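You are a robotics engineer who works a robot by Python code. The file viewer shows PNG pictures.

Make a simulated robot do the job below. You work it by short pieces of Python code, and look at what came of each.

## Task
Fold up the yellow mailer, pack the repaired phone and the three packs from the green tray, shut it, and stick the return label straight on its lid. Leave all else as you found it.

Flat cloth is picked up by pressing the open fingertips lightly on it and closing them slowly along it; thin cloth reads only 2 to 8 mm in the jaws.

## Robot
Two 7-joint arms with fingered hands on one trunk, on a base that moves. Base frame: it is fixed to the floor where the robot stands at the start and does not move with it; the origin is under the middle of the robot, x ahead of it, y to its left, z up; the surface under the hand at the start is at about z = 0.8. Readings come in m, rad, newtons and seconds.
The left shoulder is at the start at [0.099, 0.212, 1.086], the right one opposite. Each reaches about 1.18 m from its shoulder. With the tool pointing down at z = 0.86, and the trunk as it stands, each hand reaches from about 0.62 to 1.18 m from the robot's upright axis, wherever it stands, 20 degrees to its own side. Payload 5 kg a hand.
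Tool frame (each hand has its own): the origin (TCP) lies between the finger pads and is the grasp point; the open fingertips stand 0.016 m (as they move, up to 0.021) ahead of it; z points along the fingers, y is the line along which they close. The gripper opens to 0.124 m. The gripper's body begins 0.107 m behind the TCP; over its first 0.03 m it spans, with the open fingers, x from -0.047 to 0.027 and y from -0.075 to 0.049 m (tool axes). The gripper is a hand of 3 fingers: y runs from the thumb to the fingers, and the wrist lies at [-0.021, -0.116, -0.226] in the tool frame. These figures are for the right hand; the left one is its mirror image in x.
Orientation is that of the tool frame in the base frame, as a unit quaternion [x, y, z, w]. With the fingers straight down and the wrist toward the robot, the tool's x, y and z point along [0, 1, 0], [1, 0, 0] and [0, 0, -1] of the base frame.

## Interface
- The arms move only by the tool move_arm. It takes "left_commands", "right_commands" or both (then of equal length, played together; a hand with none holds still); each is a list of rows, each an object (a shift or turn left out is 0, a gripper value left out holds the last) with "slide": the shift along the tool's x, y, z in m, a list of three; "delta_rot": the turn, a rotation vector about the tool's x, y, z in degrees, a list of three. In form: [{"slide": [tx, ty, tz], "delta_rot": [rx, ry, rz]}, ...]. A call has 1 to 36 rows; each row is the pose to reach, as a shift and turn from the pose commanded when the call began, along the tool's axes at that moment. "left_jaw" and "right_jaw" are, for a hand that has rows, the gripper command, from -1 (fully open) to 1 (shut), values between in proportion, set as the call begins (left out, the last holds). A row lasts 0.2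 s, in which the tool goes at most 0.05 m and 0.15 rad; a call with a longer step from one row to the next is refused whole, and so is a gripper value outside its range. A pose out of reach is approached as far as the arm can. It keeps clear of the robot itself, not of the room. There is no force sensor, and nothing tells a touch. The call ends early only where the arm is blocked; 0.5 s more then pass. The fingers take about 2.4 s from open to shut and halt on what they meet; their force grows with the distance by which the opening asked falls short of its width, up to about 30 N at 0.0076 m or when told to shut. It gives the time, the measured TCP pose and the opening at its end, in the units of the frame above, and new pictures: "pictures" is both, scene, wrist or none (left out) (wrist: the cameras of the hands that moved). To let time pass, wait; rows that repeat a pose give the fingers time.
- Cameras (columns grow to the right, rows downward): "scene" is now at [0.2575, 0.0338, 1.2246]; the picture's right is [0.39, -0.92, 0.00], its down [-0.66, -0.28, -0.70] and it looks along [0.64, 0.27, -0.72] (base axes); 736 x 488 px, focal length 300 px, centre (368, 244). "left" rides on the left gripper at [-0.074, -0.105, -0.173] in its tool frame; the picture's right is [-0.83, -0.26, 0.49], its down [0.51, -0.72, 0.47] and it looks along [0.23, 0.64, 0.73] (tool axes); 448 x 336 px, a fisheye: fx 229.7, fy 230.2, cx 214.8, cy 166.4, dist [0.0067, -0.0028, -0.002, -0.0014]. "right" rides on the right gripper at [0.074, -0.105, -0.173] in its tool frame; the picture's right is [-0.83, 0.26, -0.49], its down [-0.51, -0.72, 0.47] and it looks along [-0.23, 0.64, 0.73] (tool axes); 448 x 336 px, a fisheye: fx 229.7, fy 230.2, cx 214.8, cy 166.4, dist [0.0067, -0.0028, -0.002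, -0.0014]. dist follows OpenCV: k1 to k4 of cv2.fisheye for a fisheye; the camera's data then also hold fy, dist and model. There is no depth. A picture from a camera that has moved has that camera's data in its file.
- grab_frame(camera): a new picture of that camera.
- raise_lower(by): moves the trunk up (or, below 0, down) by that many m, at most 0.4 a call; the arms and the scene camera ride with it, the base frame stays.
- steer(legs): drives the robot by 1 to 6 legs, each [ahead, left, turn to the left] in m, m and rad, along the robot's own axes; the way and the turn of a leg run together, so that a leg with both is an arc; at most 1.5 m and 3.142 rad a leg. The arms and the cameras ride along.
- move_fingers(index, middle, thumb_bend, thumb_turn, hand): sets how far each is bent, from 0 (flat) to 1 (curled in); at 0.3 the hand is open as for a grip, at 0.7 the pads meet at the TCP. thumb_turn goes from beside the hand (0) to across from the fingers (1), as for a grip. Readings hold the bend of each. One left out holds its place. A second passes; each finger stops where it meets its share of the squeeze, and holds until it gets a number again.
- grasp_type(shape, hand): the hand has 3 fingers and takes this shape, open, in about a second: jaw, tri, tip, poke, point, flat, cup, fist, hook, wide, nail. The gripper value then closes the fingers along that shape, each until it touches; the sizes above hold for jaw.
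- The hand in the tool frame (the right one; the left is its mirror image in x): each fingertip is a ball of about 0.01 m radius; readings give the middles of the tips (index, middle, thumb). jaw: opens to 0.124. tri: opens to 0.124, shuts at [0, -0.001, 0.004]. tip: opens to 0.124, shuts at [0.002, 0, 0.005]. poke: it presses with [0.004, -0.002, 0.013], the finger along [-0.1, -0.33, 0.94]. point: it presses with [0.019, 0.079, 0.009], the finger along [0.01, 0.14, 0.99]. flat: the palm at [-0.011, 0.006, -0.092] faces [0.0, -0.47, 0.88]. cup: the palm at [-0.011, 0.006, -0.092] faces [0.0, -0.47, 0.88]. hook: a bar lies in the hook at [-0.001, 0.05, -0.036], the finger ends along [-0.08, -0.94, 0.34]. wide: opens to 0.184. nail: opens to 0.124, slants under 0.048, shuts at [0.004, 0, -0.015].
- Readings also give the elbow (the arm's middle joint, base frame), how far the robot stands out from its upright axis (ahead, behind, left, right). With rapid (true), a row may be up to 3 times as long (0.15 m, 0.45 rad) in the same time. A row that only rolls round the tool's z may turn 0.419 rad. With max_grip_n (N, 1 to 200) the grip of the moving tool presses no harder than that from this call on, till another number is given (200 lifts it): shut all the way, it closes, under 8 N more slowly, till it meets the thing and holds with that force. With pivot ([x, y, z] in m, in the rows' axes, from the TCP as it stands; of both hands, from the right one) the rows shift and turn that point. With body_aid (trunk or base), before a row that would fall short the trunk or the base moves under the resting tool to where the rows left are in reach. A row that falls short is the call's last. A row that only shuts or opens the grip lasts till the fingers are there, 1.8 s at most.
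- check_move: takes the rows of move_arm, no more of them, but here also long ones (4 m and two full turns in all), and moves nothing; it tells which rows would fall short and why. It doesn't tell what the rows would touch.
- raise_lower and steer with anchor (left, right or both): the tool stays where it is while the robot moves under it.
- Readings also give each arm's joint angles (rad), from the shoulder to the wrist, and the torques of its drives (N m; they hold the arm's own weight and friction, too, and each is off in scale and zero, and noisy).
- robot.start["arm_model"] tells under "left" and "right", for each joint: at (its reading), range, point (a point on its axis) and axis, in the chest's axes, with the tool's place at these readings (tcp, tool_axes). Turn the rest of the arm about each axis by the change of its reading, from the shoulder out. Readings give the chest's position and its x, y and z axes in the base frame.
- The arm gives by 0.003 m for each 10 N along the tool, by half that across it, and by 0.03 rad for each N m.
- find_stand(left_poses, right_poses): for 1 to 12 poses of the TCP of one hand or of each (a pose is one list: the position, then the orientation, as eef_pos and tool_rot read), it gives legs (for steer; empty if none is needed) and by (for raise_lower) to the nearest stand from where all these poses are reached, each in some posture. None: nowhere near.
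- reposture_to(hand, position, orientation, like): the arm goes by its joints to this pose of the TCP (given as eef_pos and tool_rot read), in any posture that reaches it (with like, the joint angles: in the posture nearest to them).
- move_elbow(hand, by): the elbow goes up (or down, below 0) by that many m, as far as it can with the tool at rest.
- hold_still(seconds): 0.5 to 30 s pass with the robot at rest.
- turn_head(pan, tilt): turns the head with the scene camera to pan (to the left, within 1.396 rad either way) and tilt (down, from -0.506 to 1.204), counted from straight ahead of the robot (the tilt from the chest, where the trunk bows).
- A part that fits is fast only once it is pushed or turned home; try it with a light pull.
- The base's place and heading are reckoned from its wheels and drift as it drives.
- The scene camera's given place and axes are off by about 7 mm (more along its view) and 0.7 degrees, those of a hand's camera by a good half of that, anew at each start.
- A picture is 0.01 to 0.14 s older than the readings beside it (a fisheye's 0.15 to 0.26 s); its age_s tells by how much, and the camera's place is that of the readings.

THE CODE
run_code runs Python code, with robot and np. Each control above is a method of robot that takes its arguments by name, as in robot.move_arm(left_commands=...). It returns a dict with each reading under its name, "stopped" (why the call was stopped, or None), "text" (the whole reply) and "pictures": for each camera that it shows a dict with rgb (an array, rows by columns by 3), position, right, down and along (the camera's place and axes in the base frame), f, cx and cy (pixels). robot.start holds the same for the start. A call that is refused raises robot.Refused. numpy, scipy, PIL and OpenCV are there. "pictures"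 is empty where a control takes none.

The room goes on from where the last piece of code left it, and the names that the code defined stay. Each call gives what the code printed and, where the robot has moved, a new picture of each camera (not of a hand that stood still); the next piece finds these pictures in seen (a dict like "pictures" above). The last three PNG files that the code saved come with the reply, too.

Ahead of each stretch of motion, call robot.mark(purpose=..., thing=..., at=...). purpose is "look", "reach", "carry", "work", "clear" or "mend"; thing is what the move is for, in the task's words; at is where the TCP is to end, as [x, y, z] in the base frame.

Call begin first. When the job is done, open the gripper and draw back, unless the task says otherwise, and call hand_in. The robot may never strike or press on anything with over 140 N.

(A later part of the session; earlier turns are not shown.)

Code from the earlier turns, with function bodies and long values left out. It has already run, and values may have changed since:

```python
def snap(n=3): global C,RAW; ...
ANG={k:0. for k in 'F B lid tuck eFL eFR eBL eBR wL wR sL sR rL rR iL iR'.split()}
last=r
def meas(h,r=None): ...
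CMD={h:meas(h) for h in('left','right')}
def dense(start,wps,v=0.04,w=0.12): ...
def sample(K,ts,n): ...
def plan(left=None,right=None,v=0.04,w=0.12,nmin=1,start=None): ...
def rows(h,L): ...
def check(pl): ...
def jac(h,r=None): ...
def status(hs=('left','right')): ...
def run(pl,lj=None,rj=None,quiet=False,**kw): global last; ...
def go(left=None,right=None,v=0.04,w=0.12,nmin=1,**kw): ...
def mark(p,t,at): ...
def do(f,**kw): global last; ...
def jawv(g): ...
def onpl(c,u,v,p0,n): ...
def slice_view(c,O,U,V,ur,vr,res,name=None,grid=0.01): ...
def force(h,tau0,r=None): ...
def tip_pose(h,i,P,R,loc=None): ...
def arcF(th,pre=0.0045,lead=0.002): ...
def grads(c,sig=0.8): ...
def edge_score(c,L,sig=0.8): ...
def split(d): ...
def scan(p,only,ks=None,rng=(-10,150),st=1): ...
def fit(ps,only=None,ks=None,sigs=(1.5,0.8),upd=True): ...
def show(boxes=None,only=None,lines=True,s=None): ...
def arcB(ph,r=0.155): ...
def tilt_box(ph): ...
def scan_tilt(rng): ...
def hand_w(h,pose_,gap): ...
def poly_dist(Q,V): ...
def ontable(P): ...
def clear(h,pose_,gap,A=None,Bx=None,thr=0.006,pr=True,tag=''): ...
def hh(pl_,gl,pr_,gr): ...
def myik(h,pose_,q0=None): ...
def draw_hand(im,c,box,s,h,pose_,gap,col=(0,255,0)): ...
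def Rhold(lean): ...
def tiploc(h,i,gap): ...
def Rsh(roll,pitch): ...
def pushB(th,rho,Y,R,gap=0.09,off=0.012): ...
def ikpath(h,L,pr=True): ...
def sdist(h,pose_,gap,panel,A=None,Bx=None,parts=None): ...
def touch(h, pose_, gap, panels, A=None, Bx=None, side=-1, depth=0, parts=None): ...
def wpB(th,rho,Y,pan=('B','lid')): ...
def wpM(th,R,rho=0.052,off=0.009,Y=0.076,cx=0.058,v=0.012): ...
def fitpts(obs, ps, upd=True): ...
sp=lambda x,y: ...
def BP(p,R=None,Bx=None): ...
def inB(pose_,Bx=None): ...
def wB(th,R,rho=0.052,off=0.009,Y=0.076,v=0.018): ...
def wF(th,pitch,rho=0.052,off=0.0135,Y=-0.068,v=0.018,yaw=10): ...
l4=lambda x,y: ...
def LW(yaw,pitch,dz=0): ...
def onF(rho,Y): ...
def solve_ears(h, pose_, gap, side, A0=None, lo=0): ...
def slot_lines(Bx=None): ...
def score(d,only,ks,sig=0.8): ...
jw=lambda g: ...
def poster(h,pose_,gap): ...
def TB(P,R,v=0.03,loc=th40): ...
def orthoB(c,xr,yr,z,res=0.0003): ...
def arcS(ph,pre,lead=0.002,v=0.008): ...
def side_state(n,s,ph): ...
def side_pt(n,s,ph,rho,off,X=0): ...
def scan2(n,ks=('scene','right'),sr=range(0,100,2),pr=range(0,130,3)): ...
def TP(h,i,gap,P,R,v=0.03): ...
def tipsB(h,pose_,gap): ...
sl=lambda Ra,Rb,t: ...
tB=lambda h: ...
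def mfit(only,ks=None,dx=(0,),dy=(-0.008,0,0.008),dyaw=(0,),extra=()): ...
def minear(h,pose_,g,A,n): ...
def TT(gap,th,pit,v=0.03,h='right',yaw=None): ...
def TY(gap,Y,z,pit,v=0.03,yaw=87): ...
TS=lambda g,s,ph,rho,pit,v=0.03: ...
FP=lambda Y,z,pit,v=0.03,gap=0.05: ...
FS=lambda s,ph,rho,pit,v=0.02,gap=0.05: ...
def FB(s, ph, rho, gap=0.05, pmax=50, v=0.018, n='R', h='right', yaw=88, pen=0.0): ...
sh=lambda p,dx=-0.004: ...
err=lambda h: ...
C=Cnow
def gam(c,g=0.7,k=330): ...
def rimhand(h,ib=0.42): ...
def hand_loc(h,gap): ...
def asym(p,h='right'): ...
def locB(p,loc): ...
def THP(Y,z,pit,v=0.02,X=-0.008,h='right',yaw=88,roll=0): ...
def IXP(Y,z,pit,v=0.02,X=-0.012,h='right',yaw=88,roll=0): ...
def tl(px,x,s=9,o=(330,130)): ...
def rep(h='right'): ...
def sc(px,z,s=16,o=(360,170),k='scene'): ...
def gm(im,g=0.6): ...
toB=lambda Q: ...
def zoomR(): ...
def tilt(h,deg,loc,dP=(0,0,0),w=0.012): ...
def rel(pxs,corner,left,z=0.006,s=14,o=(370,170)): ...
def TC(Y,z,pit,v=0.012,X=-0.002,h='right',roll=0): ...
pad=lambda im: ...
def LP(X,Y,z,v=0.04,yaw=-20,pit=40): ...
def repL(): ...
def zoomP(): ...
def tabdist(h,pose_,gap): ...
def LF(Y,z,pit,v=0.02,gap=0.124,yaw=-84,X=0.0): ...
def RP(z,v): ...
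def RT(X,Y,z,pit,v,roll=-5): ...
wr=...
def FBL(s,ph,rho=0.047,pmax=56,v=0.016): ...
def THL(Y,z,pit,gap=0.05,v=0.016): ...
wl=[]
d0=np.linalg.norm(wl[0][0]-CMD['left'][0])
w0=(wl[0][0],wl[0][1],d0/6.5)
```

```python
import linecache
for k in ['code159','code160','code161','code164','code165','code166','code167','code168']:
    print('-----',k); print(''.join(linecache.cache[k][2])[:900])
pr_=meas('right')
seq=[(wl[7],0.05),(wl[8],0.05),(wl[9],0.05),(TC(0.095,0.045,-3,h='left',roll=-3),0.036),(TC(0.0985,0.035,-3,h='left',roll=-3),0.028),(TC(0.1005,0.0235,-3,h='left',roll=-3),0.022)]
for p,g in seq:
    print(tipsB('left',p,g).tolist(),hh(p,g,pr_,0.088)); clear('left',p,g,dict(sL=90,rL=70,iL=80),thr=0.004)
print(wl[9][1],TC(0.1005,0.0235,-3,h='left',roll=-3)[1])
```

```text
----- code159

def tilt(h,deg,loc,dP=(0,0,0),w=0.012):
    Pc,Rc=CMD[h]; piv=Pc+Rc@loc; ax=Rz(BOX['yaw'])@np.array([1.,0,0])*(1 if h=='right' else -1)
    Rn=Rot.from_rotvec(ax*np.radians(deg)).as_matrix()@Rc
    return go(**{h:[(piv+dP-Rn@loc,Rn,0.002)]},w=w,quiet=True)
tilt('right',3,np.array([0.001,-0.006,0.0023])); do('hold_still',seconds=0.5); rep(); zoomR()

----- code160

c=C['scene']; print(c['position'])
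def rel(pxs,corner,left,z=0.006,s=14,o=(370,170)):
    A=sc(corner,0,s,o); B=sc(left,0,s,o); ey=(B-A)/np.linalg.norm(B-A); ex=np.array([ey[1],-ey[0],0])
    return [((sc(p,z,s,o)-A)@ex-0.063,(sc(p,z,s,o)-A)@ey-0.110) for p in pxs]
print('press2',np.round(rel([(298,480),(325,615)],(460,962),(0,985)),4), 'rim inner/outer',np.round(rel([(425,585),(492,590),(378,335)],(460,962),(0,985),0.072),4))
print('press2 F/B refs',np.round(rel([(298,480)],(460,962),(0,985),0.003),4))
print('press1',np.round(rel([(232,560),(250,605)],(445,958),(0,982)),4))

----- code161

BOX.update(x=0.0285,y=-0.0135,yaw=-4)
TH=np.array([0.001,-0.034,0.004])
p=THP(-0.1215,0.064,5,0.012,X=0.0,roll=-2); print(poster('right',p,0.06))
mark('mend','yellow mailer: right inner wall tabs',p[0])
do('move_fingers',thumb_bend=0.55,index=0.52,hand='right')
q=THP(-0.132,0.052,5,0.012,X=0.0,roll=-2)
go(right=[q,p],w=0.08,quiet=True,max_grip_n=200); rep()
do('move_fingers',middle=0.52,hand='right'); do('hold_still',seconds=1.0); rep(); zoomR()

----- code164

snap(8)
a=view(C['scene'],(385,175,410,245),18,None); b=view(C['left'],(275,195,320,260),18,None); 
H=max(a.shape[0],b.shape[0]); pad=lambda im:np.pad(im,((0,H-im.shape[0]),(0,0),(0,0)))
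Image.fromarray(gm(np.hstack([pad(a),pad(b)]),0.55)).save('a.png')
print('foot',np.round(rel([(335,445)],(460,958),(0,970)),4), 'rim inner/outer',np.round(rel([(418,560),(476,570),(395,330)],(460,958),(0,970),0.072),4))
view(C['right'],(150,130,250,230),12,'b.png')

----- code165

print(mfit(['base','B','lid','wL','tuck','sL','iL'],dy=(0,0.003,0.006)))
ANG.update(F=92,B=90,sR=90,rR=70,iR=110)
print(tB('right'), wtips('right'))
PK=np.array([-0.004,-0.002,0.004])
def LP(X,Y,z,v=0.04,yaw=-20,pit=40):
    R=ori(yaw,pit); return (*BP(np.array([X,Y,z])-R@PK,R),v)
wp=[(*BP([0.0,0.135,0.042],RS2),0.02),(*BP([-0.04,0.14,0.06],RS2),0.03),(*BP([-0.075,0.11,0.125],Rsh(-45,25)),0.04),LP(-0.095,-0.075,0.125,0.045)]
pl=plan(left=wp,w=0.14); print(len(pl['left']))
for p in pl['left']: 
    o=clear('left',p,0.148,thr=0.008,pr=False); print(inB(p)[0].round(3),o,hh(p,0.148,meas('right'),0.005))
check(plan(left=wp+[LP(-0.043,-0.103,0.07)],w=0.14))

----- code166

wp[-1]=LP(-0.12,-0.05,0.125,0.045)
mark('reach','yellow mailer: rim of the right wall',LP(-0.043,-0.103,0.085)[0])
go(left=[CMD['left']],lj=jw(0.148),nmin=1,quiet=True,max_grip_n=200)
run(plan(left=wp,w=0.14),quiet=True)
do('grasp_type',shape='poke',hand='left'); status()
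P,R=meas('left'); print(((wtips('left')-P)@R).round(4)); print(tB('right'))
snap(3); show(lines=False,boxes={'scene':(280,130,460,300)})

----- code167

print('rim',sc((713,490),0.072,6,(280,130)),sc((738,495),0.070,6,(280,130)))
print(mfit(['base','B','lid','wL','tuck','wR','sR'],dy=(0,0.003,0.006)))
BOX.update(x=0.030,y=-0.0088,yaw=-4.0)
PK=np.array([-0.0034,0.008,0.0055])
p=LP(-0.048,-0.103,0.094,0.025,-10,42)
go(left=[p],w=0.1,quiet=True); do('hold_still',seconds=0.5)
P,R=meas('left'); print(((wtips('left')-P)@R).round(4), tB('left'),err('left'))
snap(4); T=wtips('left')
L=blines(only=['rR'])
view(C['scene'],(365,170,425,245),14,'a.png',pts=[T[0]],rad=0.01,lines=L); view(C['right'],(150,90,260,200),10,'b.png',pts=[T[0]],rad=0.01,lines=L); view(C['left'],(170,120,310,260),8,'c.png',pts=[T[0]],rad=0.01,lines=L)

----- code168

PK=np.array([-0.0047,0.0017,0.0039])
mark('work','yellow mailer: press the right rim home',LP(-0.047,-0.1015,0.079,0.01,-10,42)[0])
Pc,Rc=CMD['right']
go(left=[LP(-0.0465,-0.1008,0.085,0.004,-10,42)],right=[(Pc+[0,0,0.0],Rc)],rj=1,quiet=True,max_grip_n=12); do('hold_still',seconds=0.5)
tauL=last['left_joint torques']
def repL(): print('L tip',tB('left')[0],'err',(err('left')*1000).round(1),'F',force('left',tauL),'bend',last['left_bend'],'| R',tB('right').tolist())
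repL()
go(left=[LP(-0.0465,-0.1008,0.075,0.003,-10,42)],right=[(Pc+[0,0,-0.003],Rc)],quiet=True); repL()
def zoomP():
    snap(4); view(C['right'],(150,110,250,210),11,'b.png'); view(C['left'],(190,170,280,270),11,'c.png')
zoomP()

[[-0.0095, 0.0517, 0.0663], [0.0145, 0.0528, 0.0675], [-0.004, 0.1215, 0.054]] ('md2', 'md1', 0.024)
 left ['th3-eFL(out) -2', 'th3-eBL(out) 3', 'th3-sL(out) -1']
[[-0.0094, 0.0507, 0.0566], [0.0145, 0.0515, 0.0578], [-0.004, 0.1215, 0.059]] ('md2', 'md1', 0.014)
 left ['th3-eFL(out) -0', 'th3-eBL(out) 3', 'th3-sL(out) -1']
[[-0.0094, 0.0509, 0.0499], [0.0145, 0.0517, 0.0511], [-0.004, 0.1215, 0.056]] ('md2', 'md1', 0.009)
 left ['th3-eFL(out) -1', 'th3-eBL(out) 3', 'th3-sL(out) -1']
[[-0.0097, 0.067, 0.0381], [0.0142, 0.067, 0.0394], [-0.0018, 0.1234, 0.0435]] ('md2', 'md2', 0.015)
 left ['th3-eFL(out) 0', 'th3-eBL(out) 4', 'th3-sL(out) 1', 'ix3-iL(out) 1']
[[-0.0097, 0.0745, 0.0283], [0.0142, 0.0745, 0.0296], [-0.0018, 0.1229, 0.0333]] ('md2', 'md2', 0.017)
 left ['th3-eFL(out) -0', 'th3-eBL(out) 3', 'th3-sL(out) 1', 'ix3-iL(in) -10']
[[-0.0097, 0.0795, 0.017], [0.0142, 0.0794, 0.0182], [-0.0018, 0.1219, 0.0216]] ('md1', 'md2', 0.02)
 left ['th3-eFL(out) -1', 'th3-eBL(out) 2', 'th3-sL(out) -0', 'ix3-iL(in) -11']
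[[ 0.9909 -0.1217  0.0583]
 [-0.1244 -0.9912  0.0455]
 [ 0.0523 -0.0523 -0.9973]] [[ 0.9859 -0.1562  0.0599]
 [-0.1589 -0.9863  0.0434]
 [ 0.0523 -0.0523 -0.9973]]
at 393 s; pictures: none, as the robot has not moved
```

```python
p1=TC(0.094,0.045,-3,0.005,h='left',roll=-3); p2=TC(0.1005,0.0235,-3,0.005,h='left',roll=-3)
mark('work','yellow mailer (roll the left inner wall down)',p2[0])
go(left=list(wl[7:]),w=0.09,quiet=True); print(tB('left').tolist(),err('left'))
tauL=last['left_joint torques']
go(left=[p1],lj=jawv(0.036),w=0.06,quiet=True,max_grip_n=200); print(tB('left').tolist(),err('left'))
go(left=[p2],lj=jawv(0.022),w=0.06,quiet=True); print(tB('left').tolist(),err('left'),last['left_finger_gap'],force('left',tauL), tB('right').tolist())
snap(); ANG.update(sL=90,rL=70,iL=100); show(only=['base','B','F','lid','tuck','wR','wL','sR','sL','iL'],boxes={'scene':(260,150,420,260),'right':(170,40,330,170),'left':(150,130,320,300)})
```

```text
[[-0.0096, 0.048, 0.0513], [0.0147, 0.0498, 0.0522], [-0.0041, 0.1189, 0.056]] [ 0.0009 -0.0033  0.0013]
[[-0.0076, 0.0644, 0.0363], [0.0171, 0.0638, 0.037], [0.0009, 0.1213, 0.0416]] [ 0.0026 -0.0016 -0.002 ]
[[-0.0096, 0.0776, 0.0225], [0.0155, 0.0786, 0.0238], [-0.0006, 0.1211, 0.0266]] [ 0.0008 -0.0017  0.005 ] 0.027 [-0.2  4.  -5.5] [[-0.0091, -0.0097, 0.0128], [0.0151, -0.0105, 0.0152], [-0.0014, -0.1223, 0.0185]]
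at 398 s; pictures: scene, right, left, a.png, b.png, c.png
```

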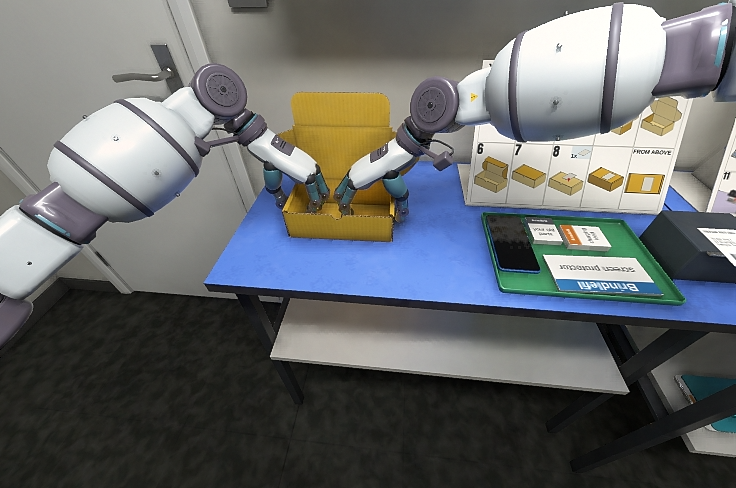

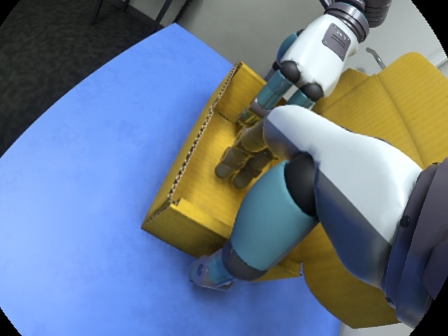

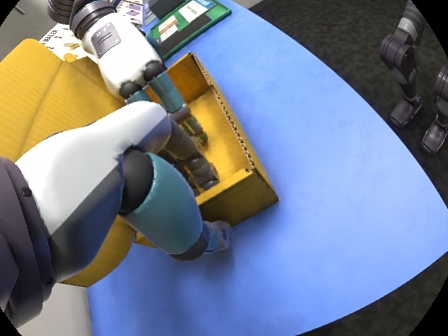

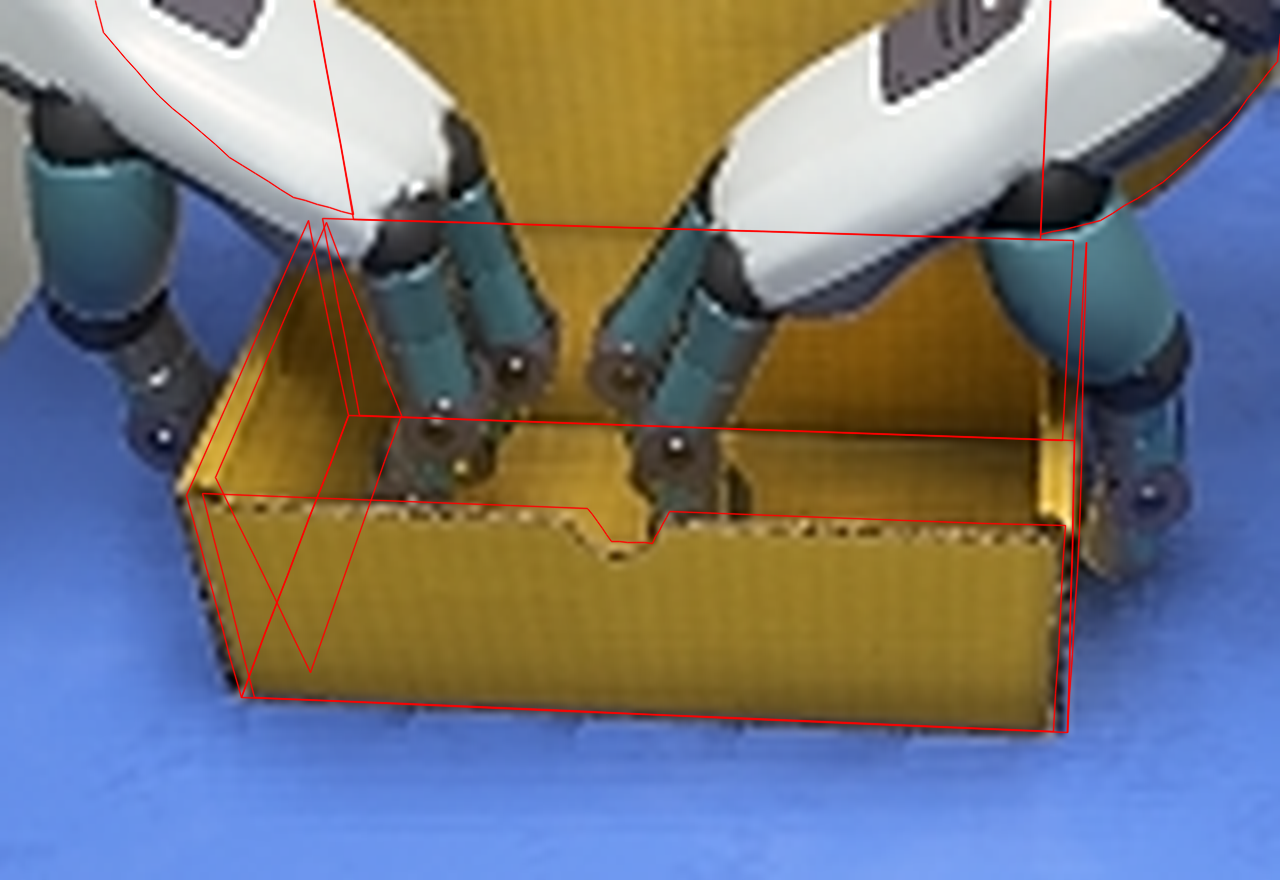

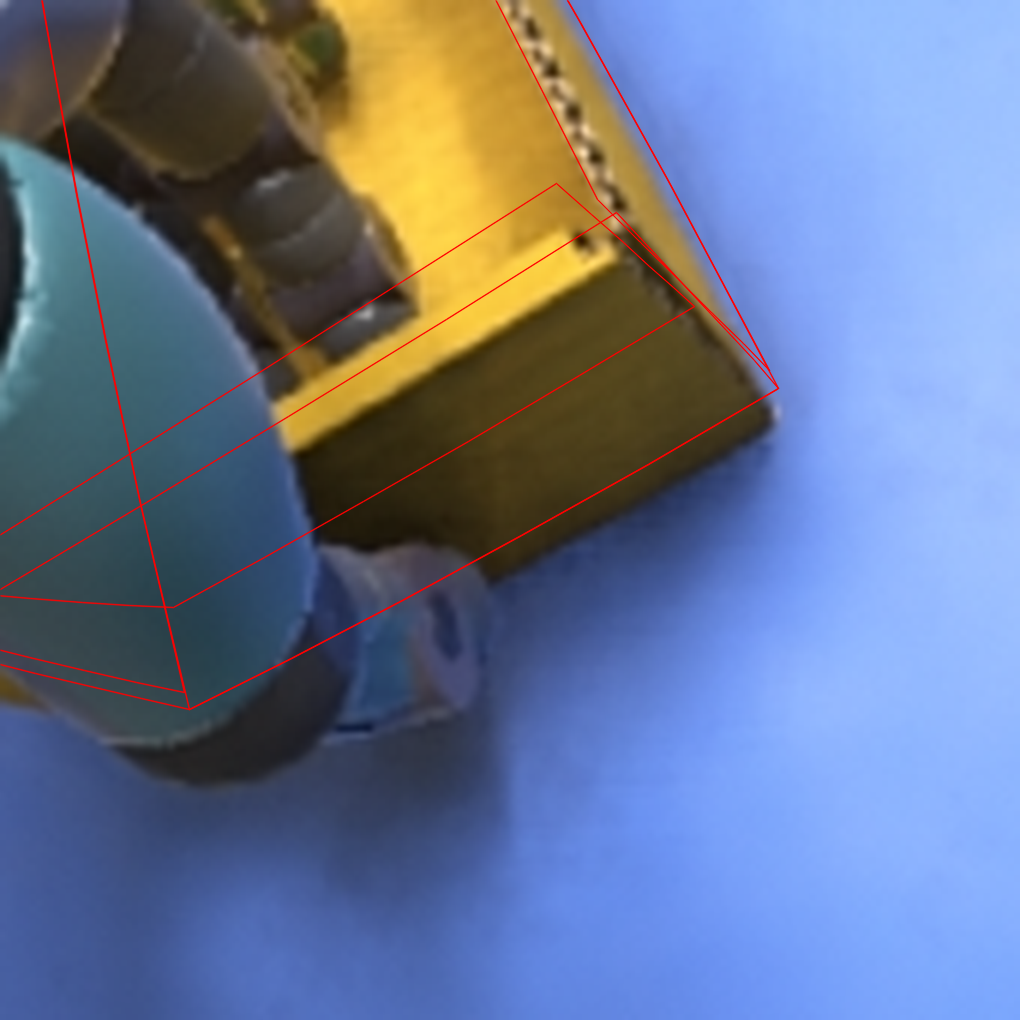

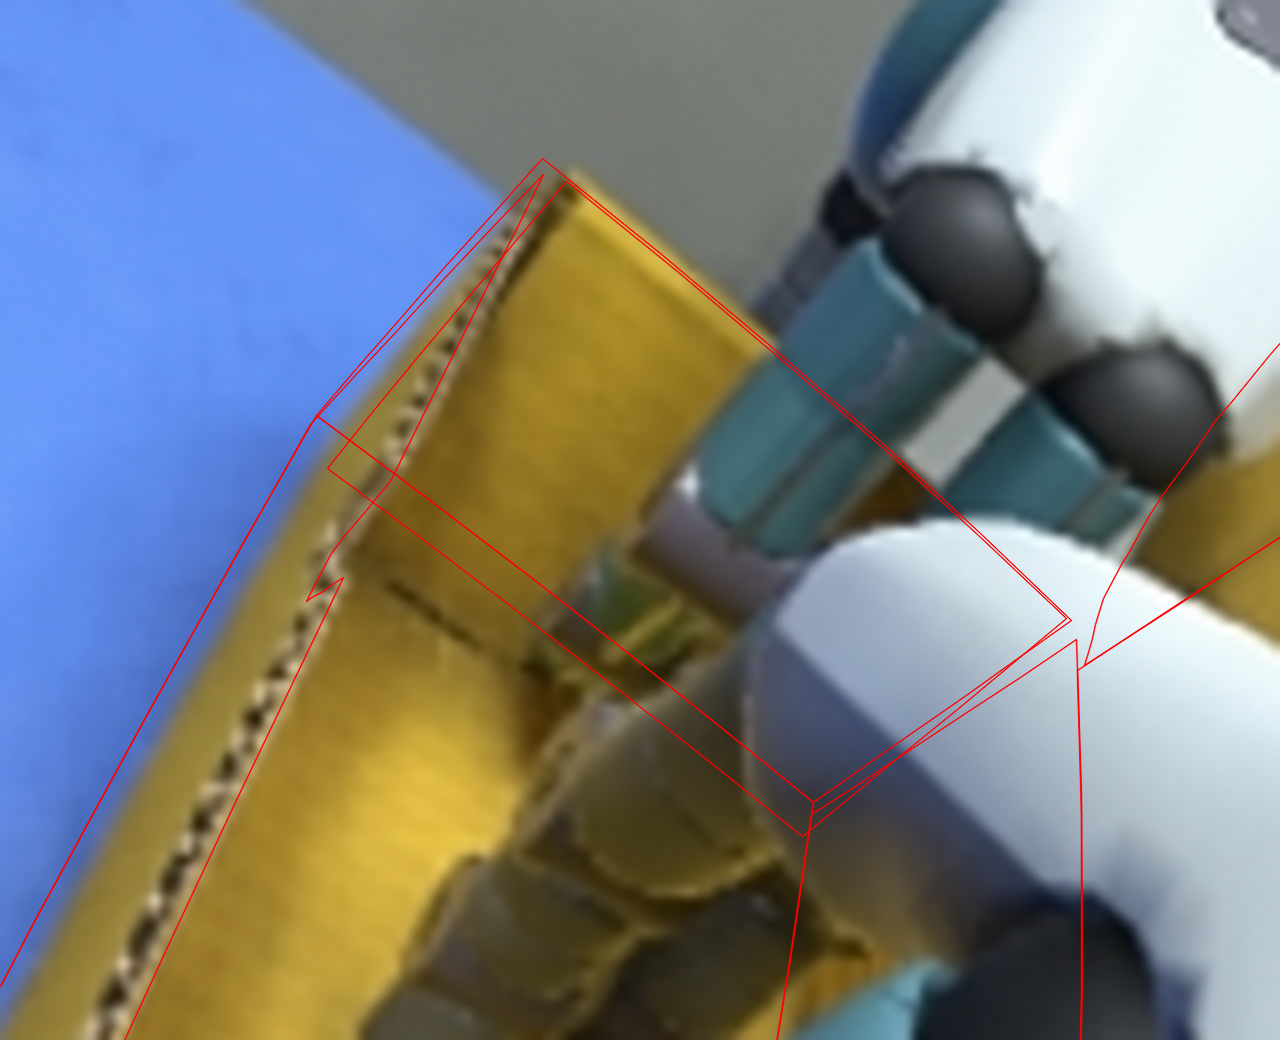

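```python
mark('work','yellow mailer (squeeze the left tabs into their slots)',TC(0.1055,0.027,-1,h='left',roll=-3)[0])
go(left=[TC(0.1055,0.0272,-1,0.001,h='left',roll=-3)],lj=1,w=0.01,nmin=6,quiet=True); do('hold_still',seconds=0.8)
print(tB('left').tolist(),err('left'),last['left_finger_gap'],force('left',tauL), tB('right').tolist())
snap(5); show(lines=False,boxes={'scene':(270,170,340,245),'right':(190,50,290,150),'left':(180,130,300,250)})
```

```text
[[-0.0079, 0.0961, 0.0243], [0.0157, 0.0953, 0.0254], [0.0008, 0.1186, 0.0259]] [ 0.0025 -0.0001  0.0004] 0.0109 [-2.6 -4.6 -1.5] [[-0.0087, -0.0099, 0.0137], [0.0151, -0.0102, 0.0151], [-0.0013, -0.1205, 0.0175]]
at 400 s; pictures: scene, left, a.png, b.png, c.png
```

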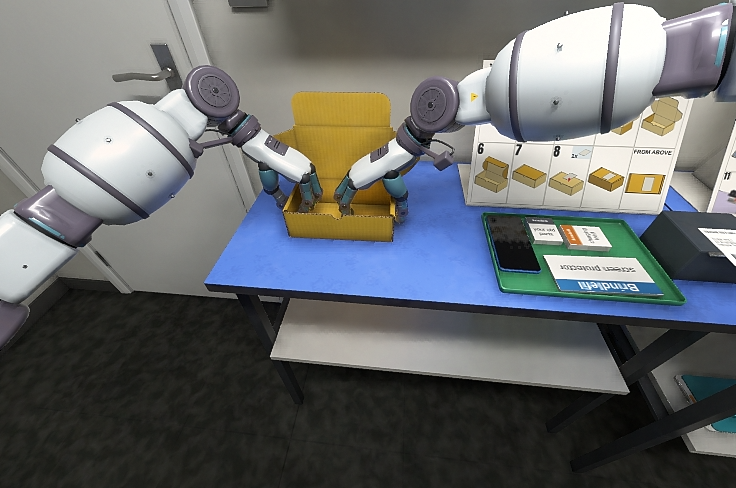

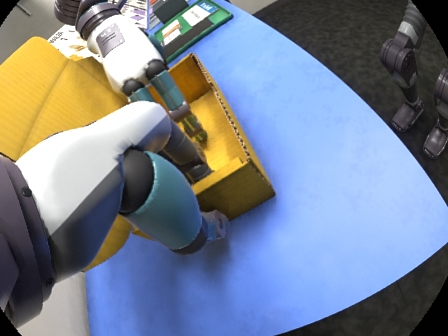

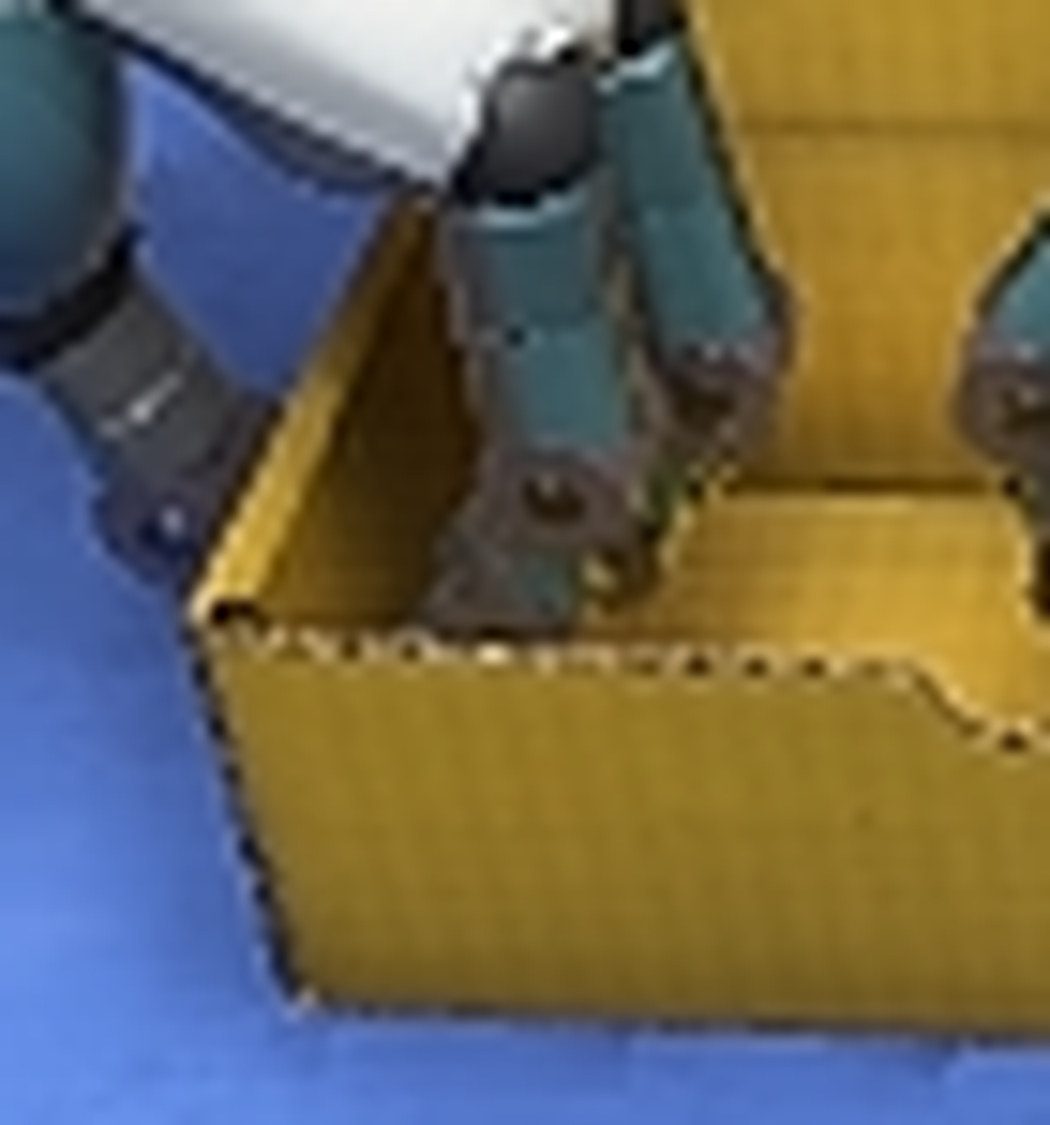

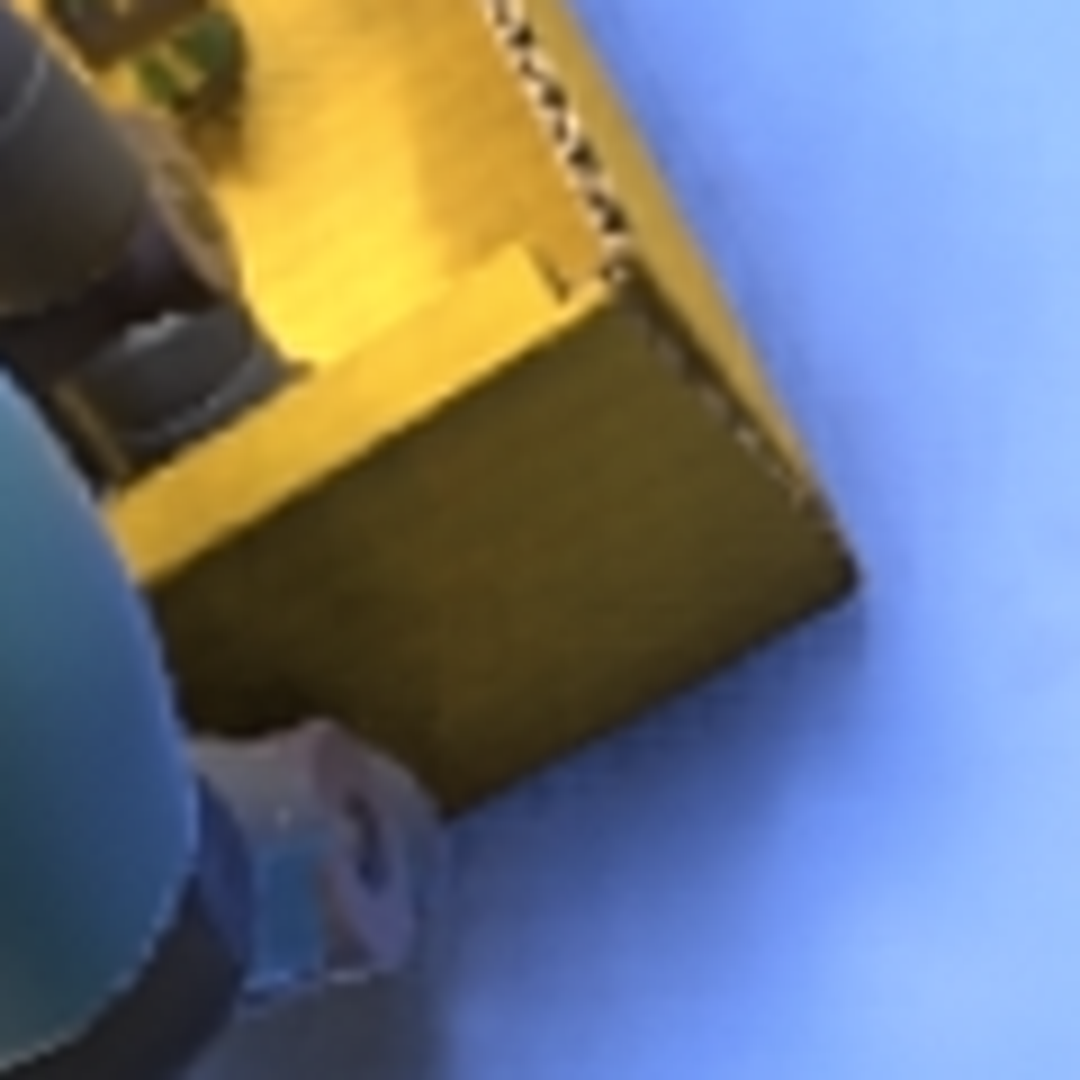

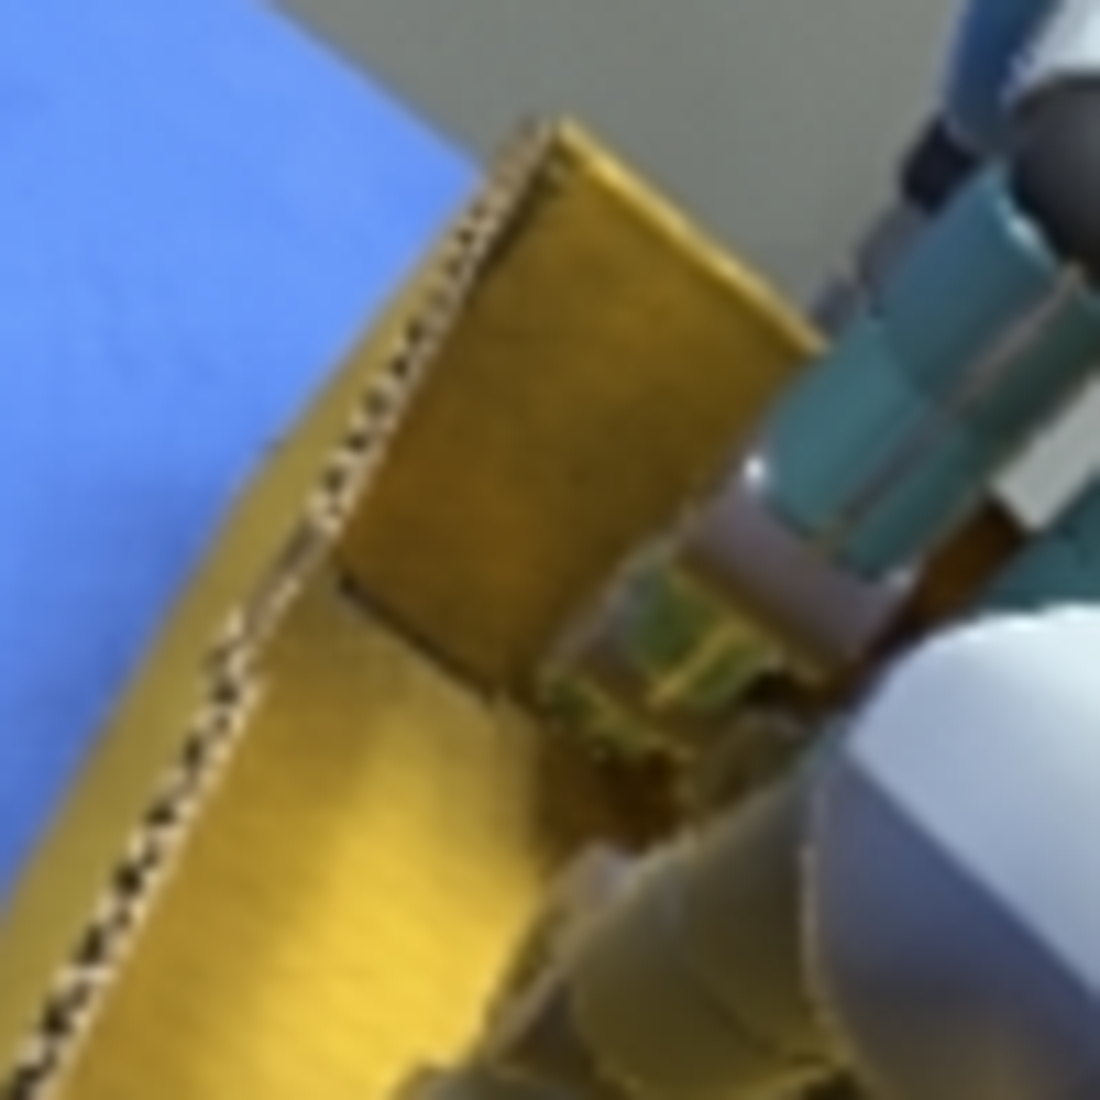

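```python
old=C
def zoomL(n=5):
    snap(n); show(lines=False,boxes={'scene':(270,170,340,245),'right':(190,50,290,150),'left':(180,130,300,250)})
mark('work','yellow mailer (press the left tabs home)',TC(0.1055,0.018,-1,h='left',roll=-3)[0])
go(left=[TC(0.1055,0.0165,-1,0.002,h='left',roll=-3)],lj=1,w=0.01,quiet=True,max_grip_n=14); do('hold_still',seconds=0.5)
print(tB('left').tolist(),err('left'),last['left_finger_gap'],force('left',tauL), tB('right').tolist())
zoomL()
```

```text
[[-0.0091, 0.0947, 0.0185], [0.0147, 0.0949, 0.0196], [-0.0012, 0.1204, 0.0209]] [0.0011 0.0007 0.0057] 0.0137 [-1.8 -3.1 -9.5] [[-0.0098, -0.0095, 0.0135], [0.014, -0.0099, 0.0149], [-0.002, -0.1211, 0.017]]
at 402 s; pictures: scene, left, a.png, b.png, c.png
```

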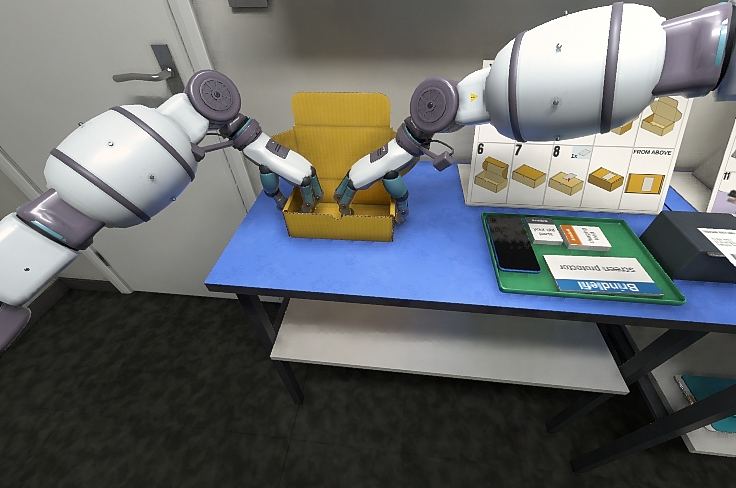

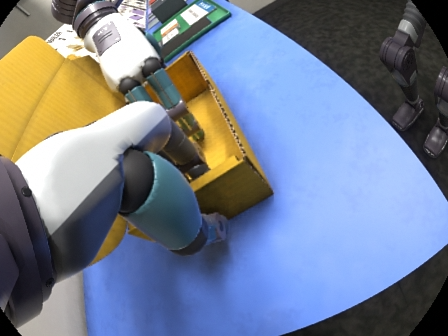

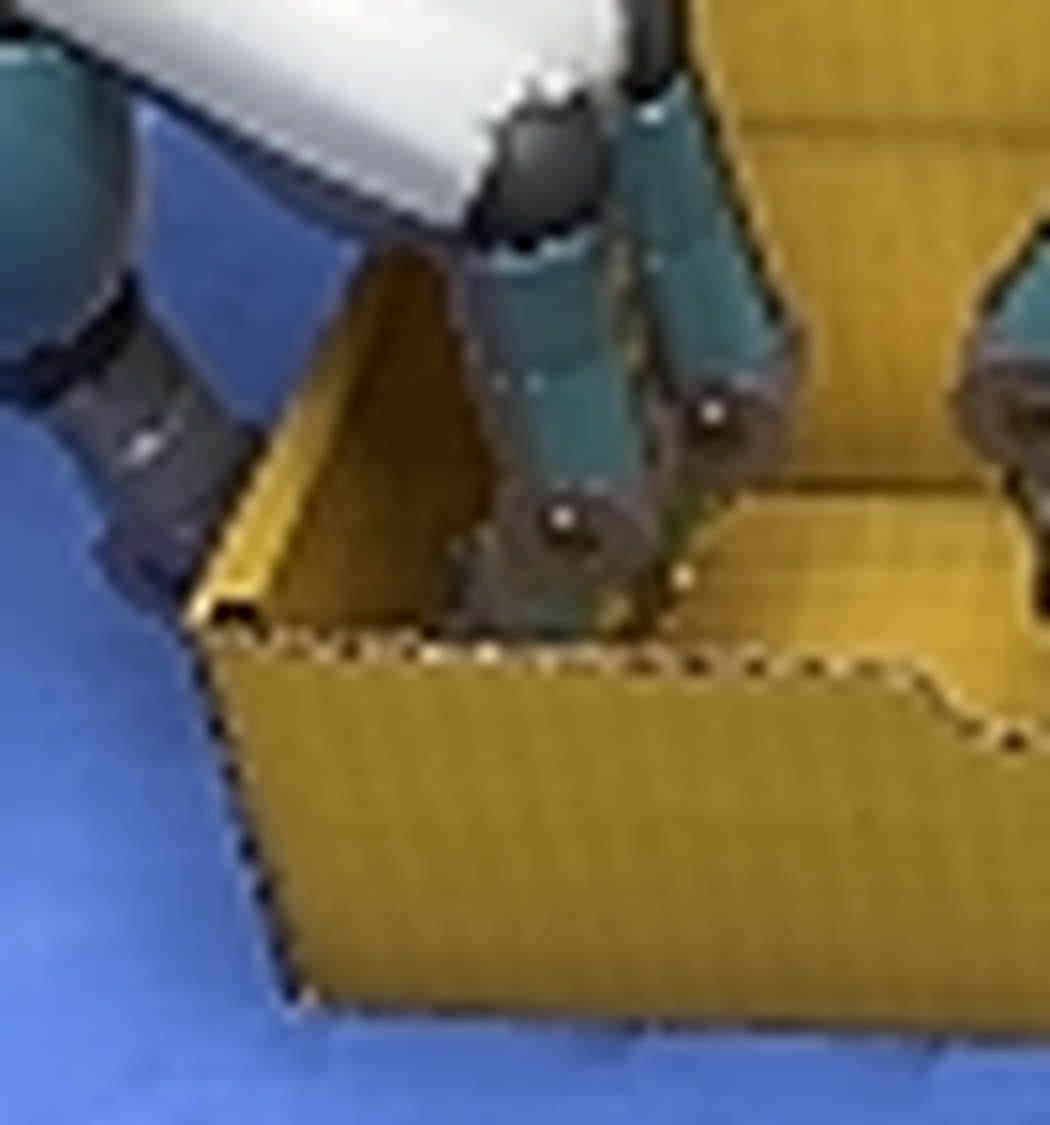

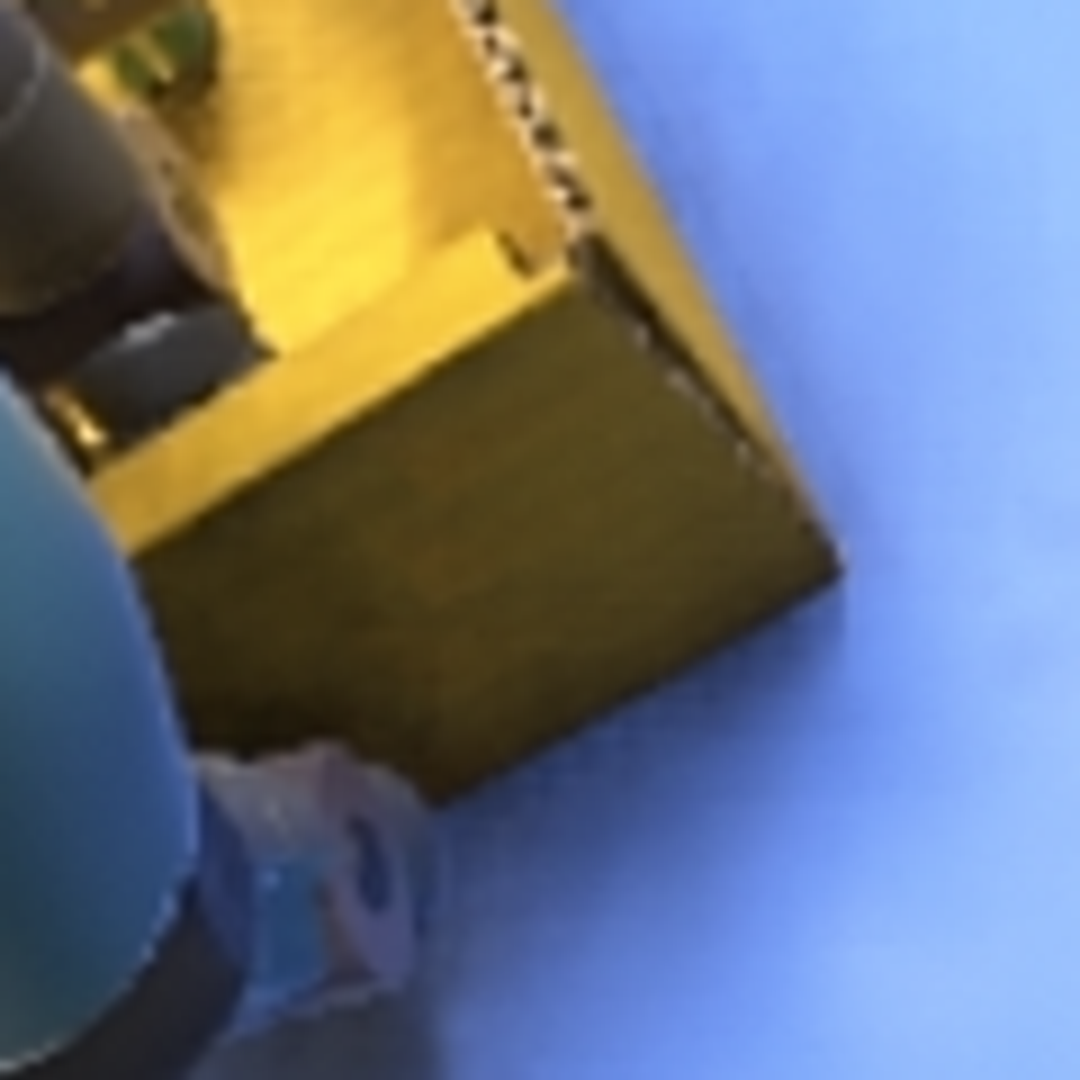

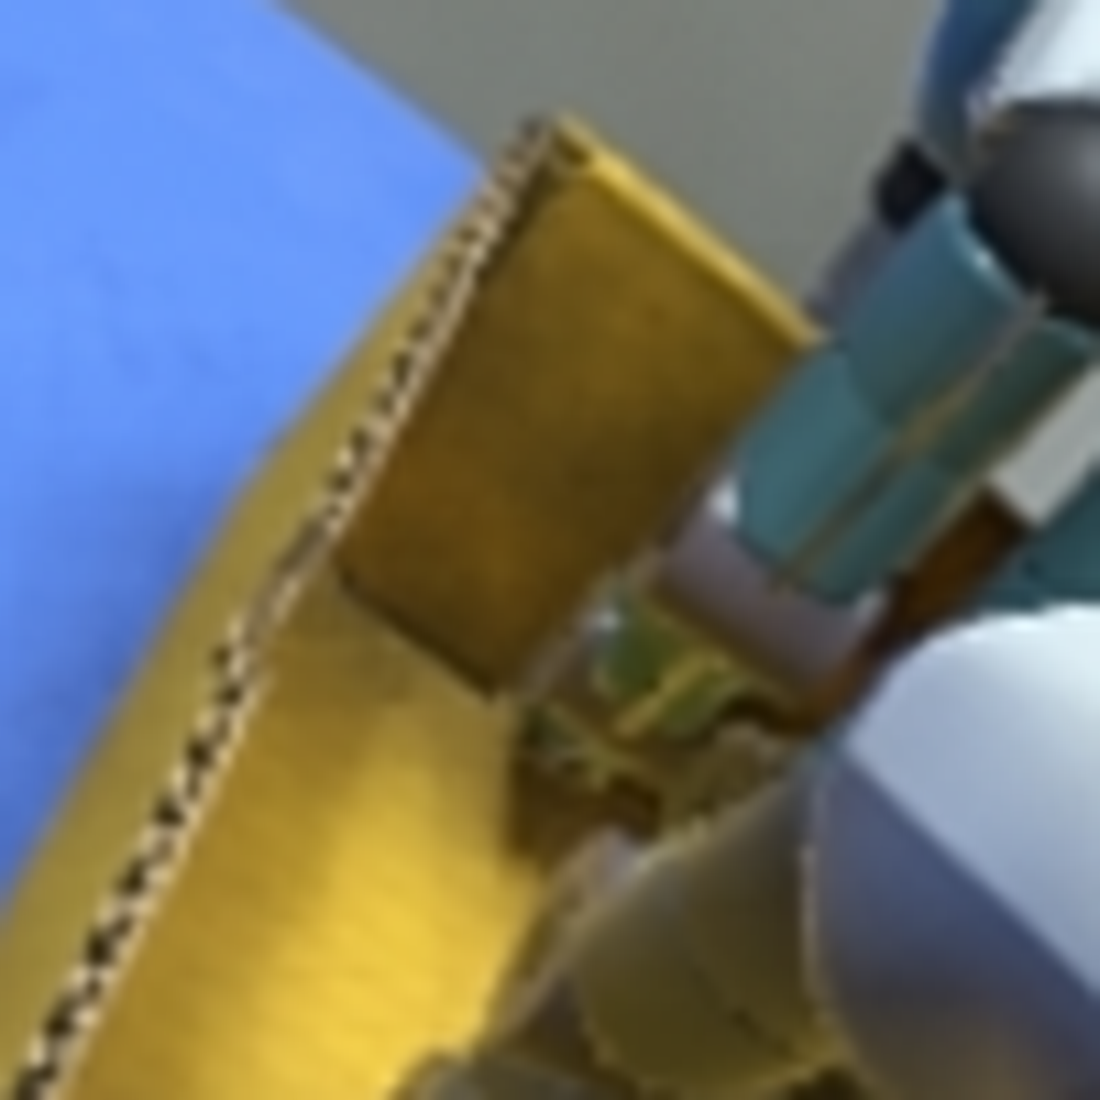

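```python
mark('clear','yellow mailer (let go of the left wall)',TC(0.1045,0.019,-1,h='left',roll=-3)[0])
go(left=[TC(0.1045,0.0185,-1,0.001,h='left',roll=-3)],lj=jawv(0.026),w=0.01,nmin=3,quiet=True,max_grip_n=200); do('hold_still',seconds=0.5)
print(tB('left').tolist(),err('left'),last['left_finger_gap'],force('left',tauL), tB('right').tolist())
zoomL()
```

```text
[[-0.0096, 0.0788, 0.013], [0.0152, 0.0821, 0.0159], [-0.0015, 0.1267, 0.0173]] [ 0.0007 -0.0003  0.0011] 0.0273 [-0.1 -0.5 -4. ] [[-0.0097, -0.0101, 0.0138], [0.0142, -0.0098, 0.0154], [-0.003, -0.1208, 0.0173]]
at 405 s; pictures: scene, left, a.png, b.png, c.png
```

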